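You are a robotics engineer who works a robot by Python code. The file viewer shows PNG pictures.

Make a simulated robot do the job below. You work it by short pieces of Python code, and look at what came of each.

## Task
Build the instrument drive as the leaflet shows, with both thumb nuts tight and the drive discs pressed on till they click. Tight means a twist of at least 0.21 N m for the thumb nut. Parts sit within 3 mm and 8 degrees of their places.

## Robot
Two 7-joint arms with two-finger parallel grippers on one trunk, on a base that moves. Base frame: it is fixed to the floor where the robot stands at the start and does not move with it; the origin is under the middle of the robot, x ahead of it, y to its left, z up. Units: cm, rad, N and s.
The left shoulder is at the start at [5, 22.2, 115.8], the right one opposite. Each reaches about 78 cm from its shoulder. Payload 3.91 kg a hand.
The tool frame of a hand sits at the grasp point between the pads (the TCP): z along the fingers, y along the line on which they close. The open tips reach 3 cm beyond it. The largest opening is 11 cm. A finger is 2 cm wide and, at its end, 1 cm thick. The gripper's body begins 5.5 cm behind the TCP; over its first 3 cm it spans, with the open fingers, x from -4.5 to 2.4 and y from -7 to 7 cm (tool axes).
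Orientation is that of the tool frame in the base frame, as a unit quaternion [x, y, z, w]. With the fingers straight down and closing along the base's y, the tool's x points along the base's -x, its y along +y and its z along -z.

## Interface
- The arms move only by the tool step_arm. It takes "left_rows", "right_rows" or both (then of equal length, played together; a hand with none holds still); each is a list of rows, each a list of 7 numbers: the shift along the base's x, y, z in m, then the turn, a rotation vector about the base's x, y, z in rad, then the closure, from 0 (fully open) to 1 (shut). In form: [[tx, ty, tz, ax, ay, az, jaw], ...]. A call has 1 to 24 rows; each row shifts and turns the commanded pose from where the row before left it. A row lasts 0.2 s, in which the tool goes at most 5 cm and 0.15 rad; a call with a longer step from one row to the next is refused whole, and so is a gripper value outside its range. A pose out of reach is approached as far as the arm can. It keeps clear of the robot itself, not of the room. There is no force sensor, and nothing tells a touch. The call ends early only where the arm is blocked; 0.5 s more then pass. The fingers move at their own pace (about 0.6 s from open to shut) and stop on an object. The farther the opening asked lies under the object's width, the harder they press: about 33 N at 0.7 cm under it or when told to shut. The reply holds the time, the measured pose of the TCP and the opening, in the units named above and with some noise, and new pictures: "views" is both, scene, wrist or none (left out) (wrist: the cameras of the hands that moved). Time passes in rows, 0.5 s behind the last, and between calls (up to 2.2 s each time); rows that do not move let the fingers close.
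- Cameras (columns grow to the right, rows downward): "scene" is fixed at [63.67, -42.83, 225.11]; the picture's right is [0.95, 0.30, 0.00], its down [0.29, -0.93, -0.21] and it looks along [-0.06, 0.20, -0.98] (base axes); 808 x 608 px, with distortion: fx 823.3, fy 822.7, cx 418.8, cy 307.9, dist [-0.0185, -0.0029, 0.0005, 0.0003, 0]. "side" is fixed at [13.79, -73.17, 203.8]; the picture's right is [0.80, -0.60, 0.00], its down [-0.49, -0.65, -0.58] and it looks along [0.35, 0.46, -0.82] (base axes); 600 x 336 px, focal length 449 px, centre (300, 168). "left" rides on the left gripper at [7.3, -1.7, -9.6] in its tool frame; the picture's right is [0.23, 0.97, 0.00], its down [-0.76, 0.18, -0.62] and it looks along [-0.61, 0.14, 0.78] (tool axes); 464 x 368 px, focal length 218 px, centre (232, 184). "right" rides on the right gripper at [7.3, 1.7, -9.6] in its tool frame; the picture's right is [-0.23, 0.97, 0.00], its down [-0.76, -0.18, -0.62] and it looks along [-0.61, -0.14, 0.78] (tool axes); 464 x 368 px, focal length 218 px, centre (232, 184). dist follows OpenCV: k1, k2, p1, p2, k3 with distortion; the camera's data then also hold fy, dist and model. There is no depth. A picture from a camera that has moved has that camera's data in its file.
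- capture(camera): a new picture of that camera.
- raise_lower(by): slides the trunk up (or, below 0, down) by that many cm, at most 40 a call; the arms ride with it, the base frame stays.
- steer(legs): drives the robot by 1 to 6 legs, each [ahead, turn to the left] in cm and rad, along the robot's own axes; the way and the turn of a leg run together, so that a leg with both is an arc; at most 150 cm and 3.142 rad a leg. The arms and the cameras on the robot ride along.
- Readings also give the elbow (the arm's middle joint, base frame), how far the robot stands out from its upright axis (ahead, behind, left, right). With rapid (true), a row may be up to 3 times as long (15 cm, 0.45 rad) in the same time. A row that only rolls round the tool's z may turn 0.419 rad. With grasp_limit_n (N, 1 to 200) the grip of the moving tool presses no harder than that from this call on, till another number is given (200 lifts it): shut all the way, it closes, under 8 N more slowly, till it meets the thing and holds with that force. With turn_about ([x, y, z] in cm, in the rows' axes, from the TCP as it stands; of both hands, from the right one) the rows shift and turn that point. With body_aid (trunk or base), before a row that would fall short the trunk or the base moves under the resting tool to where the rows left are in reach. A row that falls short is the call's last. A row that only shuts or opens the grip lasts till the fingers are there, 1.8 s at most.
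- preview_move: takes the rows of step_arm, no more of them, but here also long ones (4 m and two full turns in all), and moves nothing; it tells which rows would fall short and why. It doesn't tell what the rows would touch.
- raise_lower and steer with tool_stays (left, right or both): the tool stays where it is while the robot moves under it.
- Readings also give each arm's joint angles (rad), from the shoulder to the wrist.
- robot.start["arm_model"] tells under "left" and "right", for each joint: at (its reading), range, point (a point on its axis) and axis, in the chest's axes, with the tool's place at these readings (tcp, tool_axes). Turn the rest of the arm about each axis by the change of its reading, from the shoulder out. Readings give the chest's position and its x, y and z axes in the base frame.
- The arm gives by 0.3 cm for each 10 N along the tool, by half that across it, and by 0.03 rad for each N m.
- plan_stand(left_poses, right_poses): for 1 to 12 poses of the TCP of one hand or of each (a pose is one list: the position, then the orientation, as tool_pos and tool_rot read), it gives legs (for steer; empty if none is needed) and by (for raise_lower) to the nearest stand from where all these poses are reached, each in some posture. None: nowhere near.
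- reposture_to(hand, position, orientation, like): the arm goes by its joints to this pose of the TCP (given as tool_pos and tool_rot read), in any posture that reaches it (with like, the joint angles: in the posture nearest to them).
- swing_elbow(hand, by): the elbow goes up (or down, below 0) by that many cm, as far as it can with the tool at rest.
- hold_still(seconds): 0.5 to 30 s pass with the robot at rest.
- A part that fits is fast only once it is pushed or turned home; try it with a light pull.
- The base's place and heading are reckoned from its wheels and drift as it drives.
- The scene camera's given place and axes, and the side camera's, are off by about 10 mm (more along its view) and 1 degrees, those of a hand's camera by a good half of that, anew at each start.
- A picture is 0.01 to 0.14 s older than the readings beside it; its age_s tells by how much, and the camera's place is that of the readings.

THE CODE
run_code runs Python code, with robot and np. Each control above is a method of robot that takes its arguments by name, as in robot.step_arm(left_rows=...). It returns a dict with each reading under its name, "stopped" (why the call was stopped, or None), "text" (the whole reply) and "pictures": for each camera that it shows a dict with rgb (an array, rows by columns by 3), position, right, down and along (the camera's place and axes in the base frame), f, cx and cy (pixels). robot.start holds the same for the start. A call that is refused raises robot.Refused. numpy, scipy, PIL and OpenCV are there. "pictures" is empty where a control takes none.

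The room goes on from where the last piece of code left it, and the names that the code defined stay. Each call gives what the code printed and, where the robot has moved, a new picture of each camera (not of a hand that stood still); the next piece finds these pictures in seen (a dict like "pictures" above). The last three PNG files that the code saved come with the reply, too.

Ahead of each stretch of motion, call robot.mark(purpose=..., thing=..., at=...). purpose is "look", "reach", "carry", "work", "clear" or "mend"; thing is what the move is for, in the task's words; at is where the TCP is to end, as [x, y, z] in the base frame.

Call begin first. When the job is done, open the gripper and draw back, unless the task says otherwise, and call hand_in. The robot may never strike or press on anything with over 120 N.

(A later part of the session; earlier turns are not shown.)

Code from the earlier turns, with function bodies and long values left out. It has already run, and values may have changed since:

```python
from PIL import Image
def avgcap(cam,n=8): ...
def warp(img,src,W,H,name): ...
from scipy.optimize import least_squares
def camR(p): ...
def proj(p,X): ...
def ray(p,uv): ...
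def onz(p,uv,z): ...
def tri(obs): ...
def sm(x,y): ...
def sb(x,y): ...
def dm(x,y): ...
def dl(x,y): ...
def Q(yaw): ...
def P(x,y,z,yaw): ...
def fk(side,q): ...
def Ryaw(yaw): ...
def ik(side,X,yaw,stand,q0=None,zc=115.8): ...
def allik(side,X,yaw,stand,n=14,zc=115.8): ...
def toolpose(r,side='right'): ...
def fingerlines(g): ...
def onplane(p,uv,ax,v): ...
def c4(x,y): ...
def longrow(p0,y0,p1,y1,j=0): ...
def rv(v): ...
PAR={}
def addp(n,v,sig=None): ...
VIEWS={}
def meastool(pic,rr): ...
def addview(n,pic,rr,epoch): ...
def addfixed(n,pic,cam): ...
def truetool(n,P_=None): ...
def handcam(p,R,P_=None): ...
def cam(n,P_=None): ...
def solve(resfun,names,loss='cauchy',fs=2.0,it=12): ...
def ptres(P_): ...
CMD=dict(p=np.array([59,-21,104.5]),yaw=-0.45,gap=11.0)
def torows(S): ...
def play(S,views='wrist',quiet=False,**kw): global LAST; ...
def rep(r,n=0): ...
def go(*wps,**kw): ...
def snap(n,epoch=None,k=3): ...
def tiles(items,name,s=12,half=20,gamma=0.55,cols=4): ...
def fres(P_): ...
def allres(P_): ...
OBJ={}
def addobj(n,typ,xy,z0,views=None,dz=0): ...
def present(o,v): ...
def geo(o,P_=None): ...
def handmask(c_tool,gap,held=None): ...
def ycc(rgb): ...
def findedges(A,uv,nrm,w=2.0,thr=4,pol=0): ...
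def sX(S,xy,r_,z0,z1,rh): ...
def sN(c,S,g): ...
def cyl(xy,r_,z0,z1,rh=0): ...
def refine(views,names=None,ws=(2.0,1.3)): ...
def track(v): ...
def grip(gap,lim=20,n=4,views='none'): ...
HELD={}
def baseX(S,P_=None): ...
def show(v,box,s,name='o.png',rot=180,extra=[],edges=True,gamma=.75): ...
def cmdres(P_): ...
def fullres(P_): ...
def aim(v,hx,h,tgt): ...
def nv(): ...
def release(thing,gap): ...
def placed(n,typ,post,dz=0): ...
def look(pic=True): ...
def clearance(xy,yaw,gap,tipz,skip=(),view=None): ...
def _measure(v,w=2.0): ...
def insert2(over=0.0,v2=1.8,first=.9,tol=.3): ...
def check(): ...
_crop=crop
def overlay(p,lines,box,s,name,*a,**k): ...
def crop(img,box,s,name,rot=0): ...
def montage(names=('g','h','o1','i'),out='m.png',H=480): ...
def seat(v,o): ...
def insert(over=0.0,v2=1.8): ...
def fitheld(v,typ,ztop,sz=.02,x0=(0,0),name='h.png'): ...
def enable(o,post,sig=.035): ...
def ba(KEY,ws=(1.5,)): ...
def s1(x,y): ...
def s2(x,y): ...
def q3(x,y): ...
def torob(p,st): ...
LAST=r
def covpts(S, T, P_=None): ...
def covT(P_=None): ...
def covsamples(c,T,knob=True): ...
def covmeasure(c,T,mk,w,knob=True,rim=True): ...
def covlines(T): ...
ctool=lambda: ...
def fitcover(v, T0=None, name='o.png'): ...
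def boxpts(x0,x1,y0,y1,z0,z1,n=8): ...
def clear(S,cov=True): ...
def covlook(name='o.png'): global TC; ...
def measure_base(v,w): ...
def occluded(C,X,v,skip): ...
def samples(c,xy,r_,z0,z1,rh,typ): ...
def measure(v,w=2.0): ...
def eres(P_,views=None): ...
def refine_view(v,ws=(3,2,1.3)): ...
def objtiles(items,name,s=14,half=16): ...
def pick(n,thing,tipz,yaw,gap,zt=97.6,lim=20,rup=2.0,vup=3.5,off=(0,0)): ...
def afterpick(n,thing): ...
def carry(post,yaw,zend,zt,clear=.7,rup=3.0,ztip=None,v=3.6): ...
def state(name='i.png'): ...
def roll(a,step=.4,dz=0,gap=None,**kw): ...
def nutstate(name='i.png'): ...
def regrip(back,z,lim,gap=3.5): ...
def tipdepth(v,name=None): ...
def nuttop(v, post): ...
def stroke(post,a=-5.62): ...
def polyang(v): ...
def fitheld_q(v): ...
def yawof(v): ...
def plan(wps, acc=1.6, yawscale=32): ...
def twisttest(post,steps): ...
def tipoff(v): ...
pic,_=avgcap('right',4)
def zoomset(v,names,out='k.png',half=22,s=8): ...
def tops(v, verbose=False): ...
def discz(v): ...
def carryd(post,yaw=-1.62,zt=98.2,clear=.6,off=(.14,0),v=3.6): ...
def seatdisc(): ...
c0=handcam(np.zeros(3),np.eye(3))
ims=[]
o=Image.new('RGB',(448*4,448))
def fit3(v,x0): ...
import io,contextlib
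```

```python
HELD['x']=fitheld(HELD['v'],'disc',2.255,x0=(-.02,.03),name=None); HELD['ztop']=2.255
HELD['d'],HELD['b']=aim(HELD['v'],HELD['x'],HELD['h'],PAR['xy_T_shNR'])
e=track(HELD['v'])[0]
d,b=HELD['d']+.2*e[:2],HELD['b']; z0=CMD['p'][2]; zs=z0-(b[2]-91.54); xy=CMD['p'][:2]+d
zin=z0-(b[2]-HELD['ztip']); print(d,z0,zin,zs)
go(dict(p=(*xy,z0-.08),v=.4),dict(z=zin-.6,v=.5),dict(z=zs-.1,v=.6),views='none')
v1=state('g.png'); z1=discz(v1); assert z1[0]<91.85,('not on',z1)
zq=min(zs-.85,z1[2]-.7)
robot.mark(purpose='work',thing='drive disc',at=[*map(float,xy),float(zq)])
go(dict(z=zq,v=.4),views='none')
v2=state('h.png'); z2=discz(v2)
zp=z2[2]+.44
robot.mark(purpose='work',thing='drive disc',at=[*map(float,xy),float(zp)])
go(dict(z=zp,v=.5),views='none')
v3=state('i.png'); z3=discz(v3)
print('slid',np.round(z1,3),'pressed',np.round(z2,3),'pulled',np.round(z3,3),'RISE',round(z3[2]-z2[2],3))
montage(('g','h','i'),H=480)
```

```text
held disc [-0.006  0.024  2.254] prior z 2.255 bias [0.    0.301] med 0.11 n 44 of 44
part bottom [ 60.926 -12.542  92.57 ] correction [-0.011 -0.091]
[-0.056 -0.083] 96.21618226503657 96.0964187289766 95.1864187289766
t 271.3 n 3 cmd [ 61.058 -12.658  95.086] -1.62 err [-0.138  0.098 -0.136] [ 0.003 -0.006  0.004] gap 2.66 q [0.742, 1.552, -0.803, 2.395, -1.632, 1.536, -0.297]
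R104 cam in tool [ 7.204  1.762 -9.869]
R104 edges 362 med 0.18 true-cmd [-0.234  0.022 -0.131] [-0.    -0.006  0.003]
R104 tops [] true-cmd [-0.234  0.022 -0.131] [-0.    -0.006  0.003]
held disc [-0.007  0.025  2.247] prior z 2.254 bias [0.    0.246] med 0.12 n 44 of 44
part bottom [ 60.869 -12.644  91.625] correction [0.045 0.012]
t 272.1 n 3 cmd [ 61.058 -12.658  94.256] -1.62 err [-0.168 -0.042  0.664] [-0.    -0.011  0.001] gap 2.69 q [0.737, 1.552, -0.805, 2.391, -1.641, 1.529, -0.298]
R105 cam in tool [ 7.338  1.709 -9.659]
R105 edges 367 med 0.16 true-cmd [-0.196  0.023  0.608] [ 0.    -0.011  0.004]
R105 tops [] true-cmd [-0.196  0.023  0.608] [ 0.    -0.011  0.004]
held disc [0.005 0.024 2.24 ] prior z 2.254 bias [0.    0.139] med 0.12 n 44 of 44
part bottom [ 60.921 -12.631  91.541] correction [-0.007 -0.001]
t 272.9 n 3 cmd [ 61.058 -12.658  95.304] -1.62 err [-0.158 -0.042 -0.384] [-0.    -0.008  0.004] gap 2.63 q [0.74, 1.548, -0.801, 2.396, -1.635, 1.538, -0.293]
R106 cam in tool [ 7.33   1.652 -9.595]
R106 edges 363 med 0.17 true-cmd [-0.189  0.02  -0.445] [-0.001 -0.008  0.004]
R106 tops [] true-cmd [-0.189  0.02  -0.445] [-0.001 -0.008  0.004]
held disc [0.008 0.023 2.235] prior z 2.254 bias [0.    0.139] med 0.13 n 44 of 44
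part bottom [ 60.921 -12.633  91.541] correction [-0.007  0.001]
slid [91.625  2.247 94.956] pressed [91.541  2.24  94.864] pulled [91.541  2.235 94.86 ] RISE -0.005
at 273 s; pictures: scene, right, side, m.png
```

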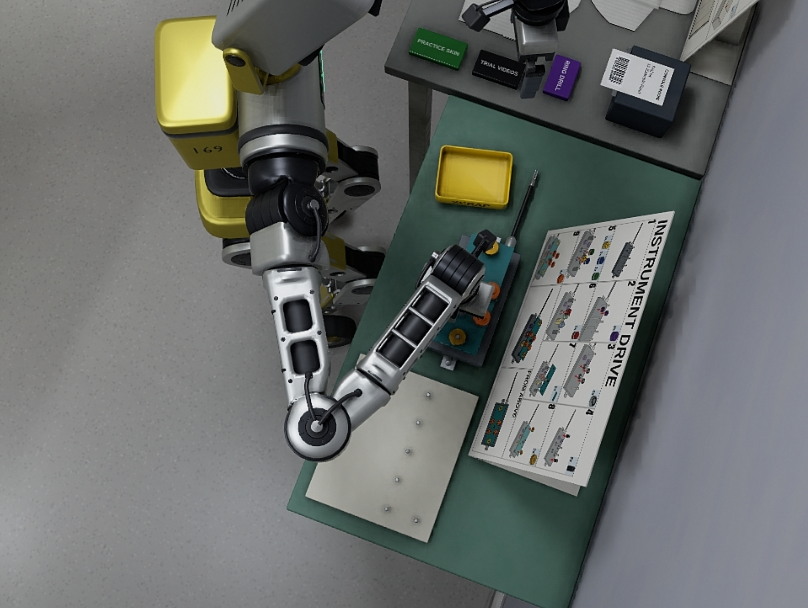

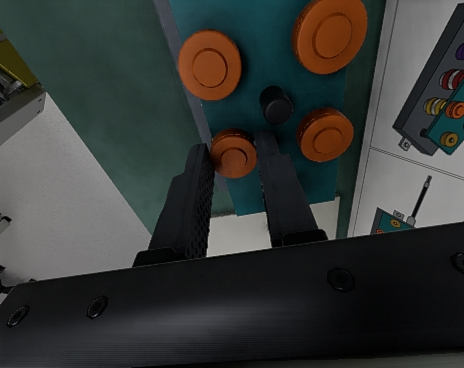

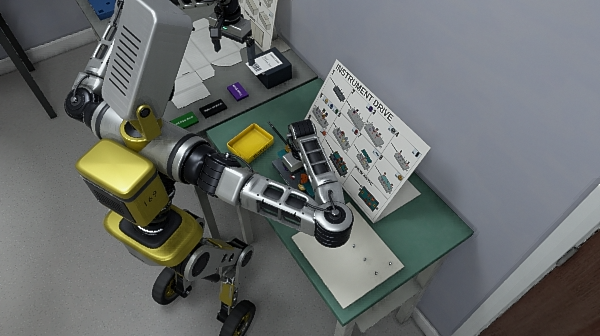

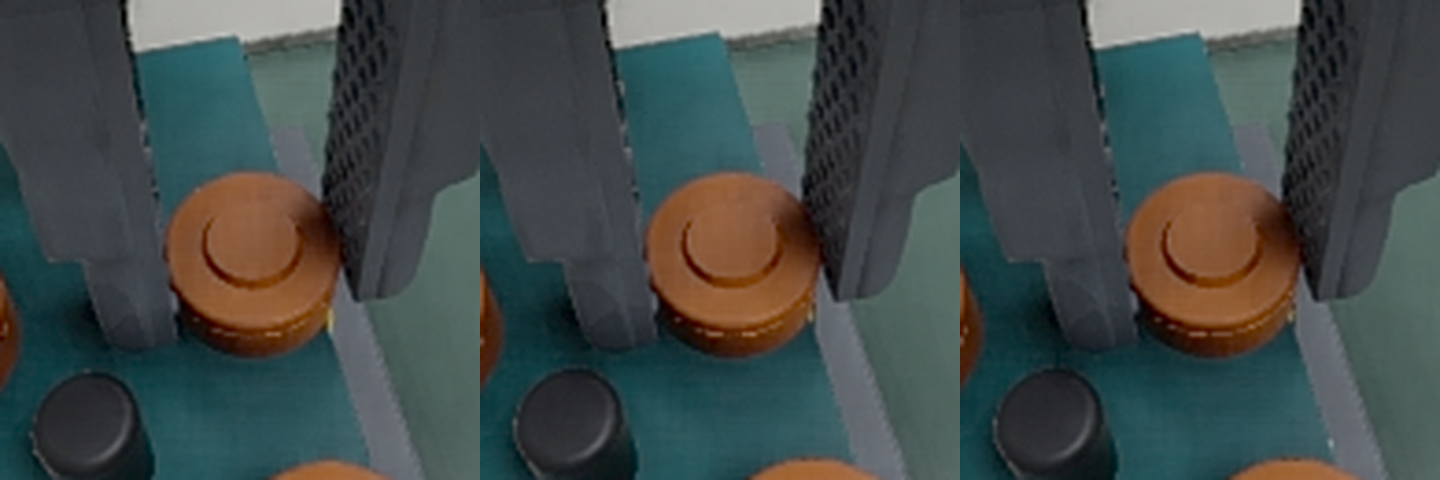

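```python
release('drive disc',3.8)
addobj('P_dNR','disc',PAR['xy_shNR'],'zcov',views=len(VIEWS),dz=.11); OBJ['T_shNR']['nofit']=True; OBJ['P_dNR']['nofit']=True
v=nv(); snap(v); refine_view(v); print('spring-up',truetool(v)[0][2]-z3[2])
for o in ('P_dFL','P_dNL','P_dFR','P_dNR'): seat(v,o)
assert truetool(v)[0][2]-z3[2]>.12
end=(60.,-25.,105.)
S=plan([dict(z=100.5,r=3,v=3),dict(p=end,gap=7,v=3.5)])
pv=robot.preview_move(right_rows=torows(S)[:24])['text']; print(pv,clear(S,False)); assert pv.startswith('every')
robot.mark(purpose='clear',thing='instrument drive',at=list(end))
play(S)
pic,_=avgcap('scene',8); _crop((255*(pic['rgb']/255.)**.8).astype(np.uint8),(410,160,560,380),5,'f.png',0)
pic,_=avgcap('side',8); _crop((255*(pic['rgb']/255.)**.8).astype(np.uint8),(240,100,370,230),7,'f2.png',0)
```

```text
R107 cam in tool [ 7.234  1.751 -9.845]
R107 edges 372 med 0.18 true-cmd [-0.293  0.036 -0.19 ] [-0.004 -0.001  0.004]
spring-up 0.25482316878667177
seat P_dFL in R107 off [-0.021  0.008  0.051] n 107
seat P_dNL in R107 off [ 0.004  0.001 -0.004] n 117
seat P_dFR in R107 off [-0.027  0.051  0.086] n 82
seat P_dNR in R107 off [-0.     0.013  0.012] n 99
every row is in reach [11.  99.  27.2]
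t 275.6 n 7 cmd [ 60. -25. 105.] -1.62 err [-0.25  0.08  0.08] [ 0.003 -0.006  0.007] gap 6.96 q [1.026, 2.091, -0.878, 2.272, -1.239, 1.552, -0.866]
at 276 s; pictures: scene, right, side, f.png, f2.png
```

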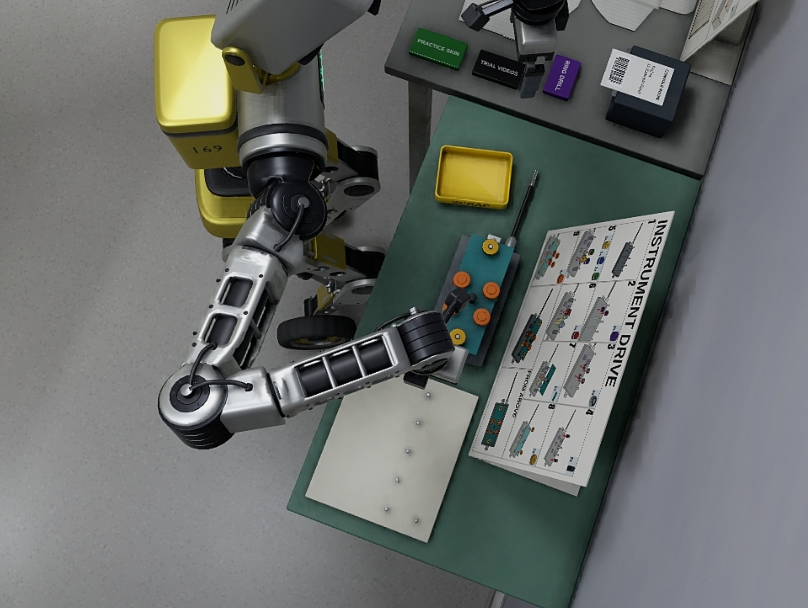

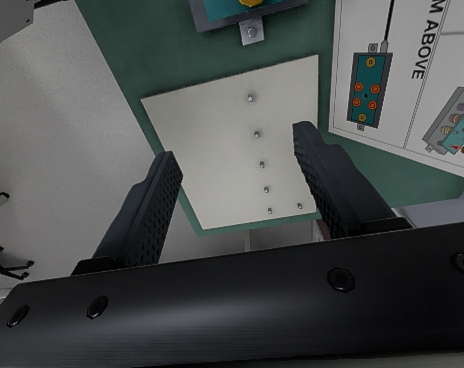

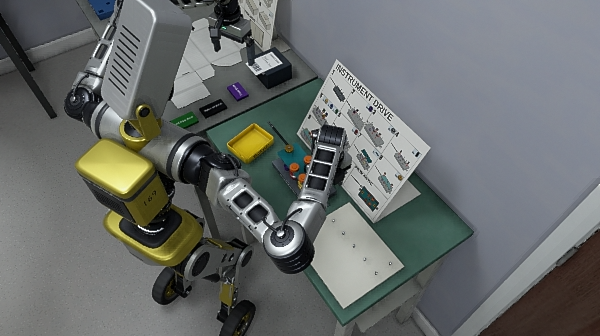

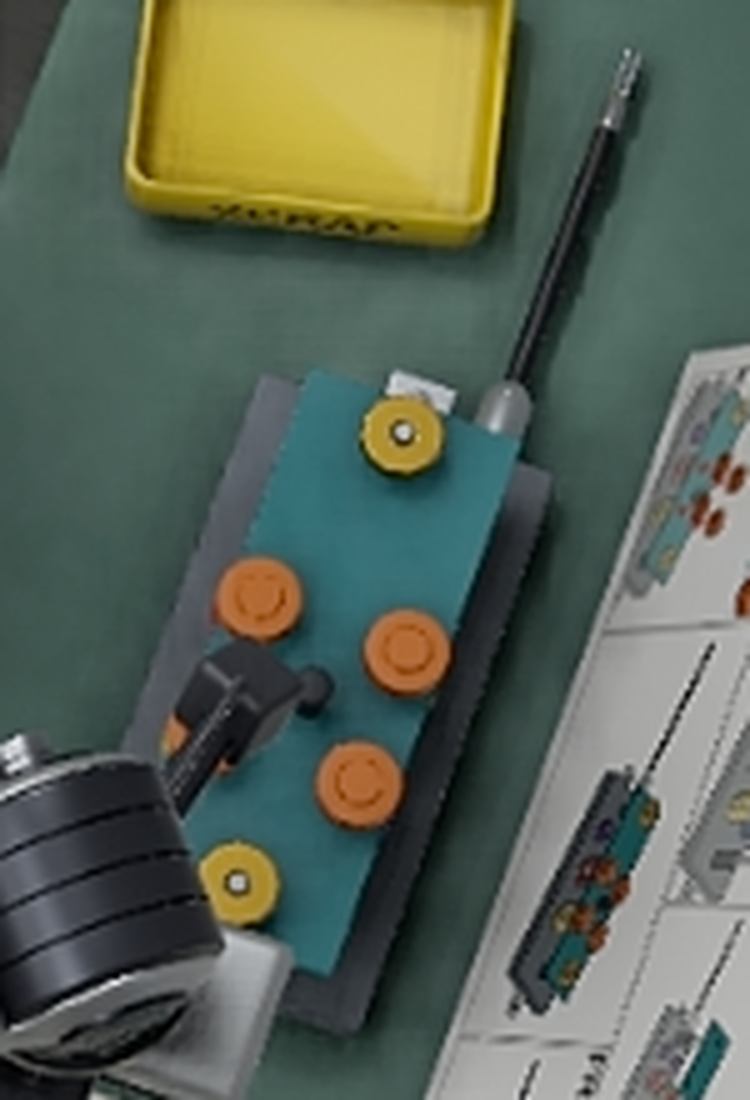

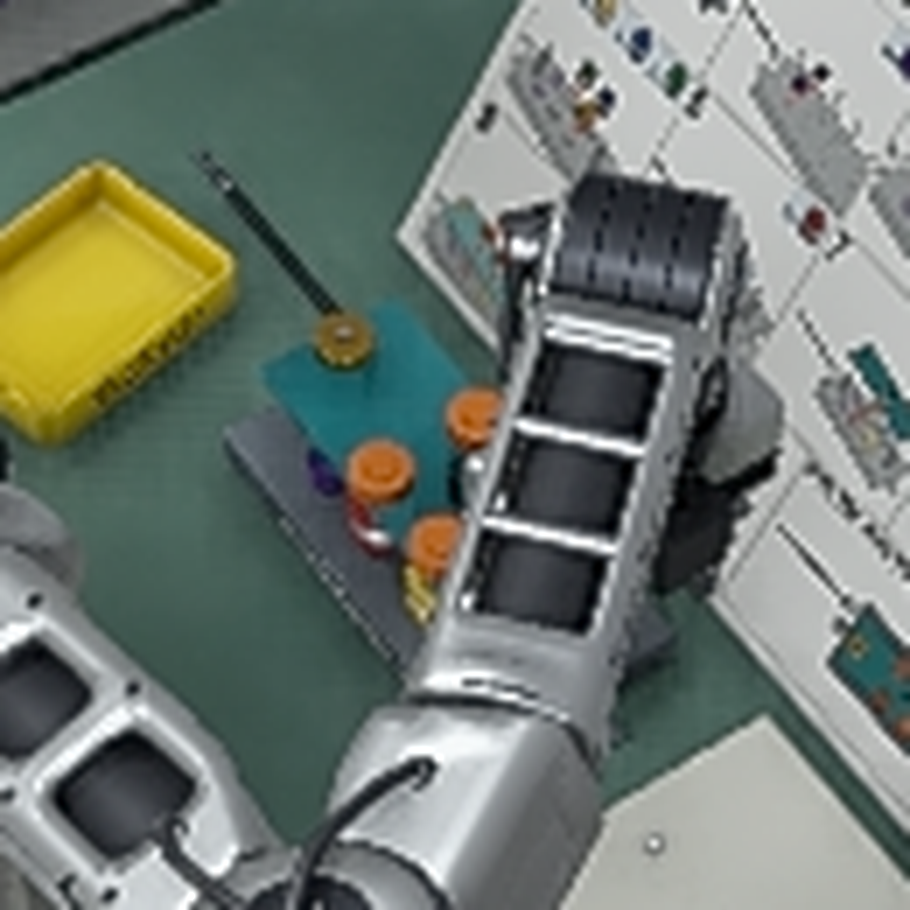

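```python
a=robot.start['pictures']['scene']['rgb']; pic,_=avgcap('scene',6); b=pic['rgb']
o=np.concatenate([a[:,270:780],b[:,270:780]],1)
Image.fromarray(o).resize((int(o.shape[1]*1.6),int(o.shape[0]*1.6)),Image.LANCZOS).save('f.png')
print({k:LAST[k] for k in LAST if 'gap' in k or 'tool_pos' in k})
```

```text
{'left_tool_pos': [60.52, 20.17, 120.1], 'left_finger_gap': 10.98, 'right_tool_pos': [59.75, -24.92, 105.08], 'right_finger_gap': 6.96}
at 276 s; pictures: f.png
```

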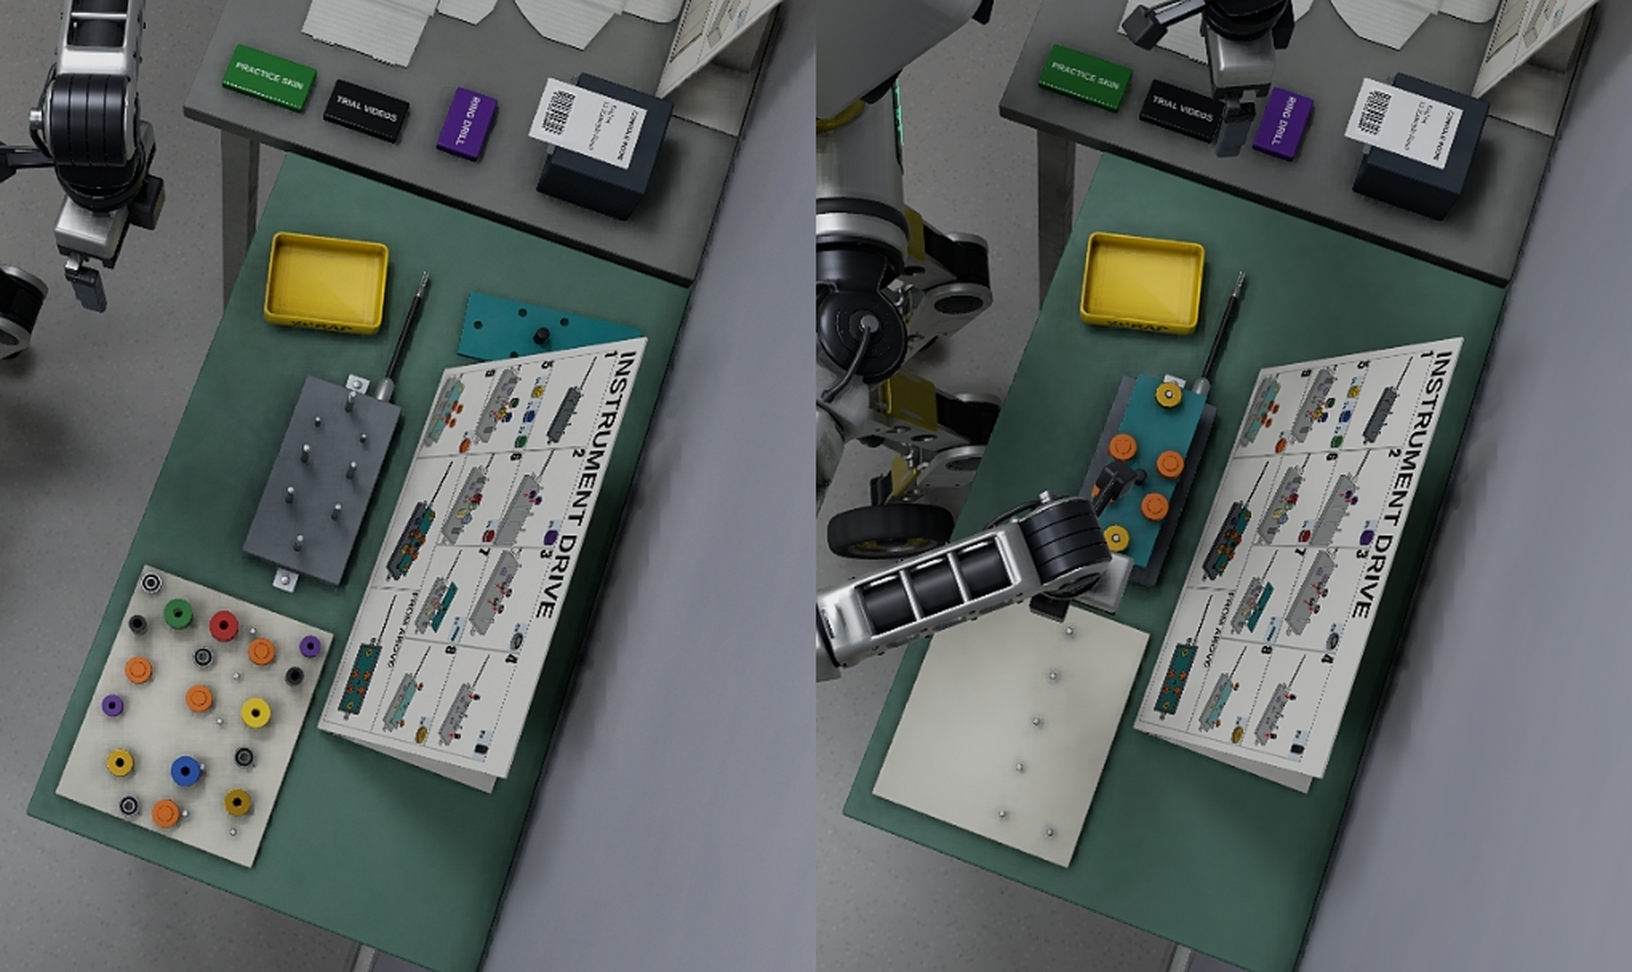

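Request:
hand_in()

```text
Handed in.
```

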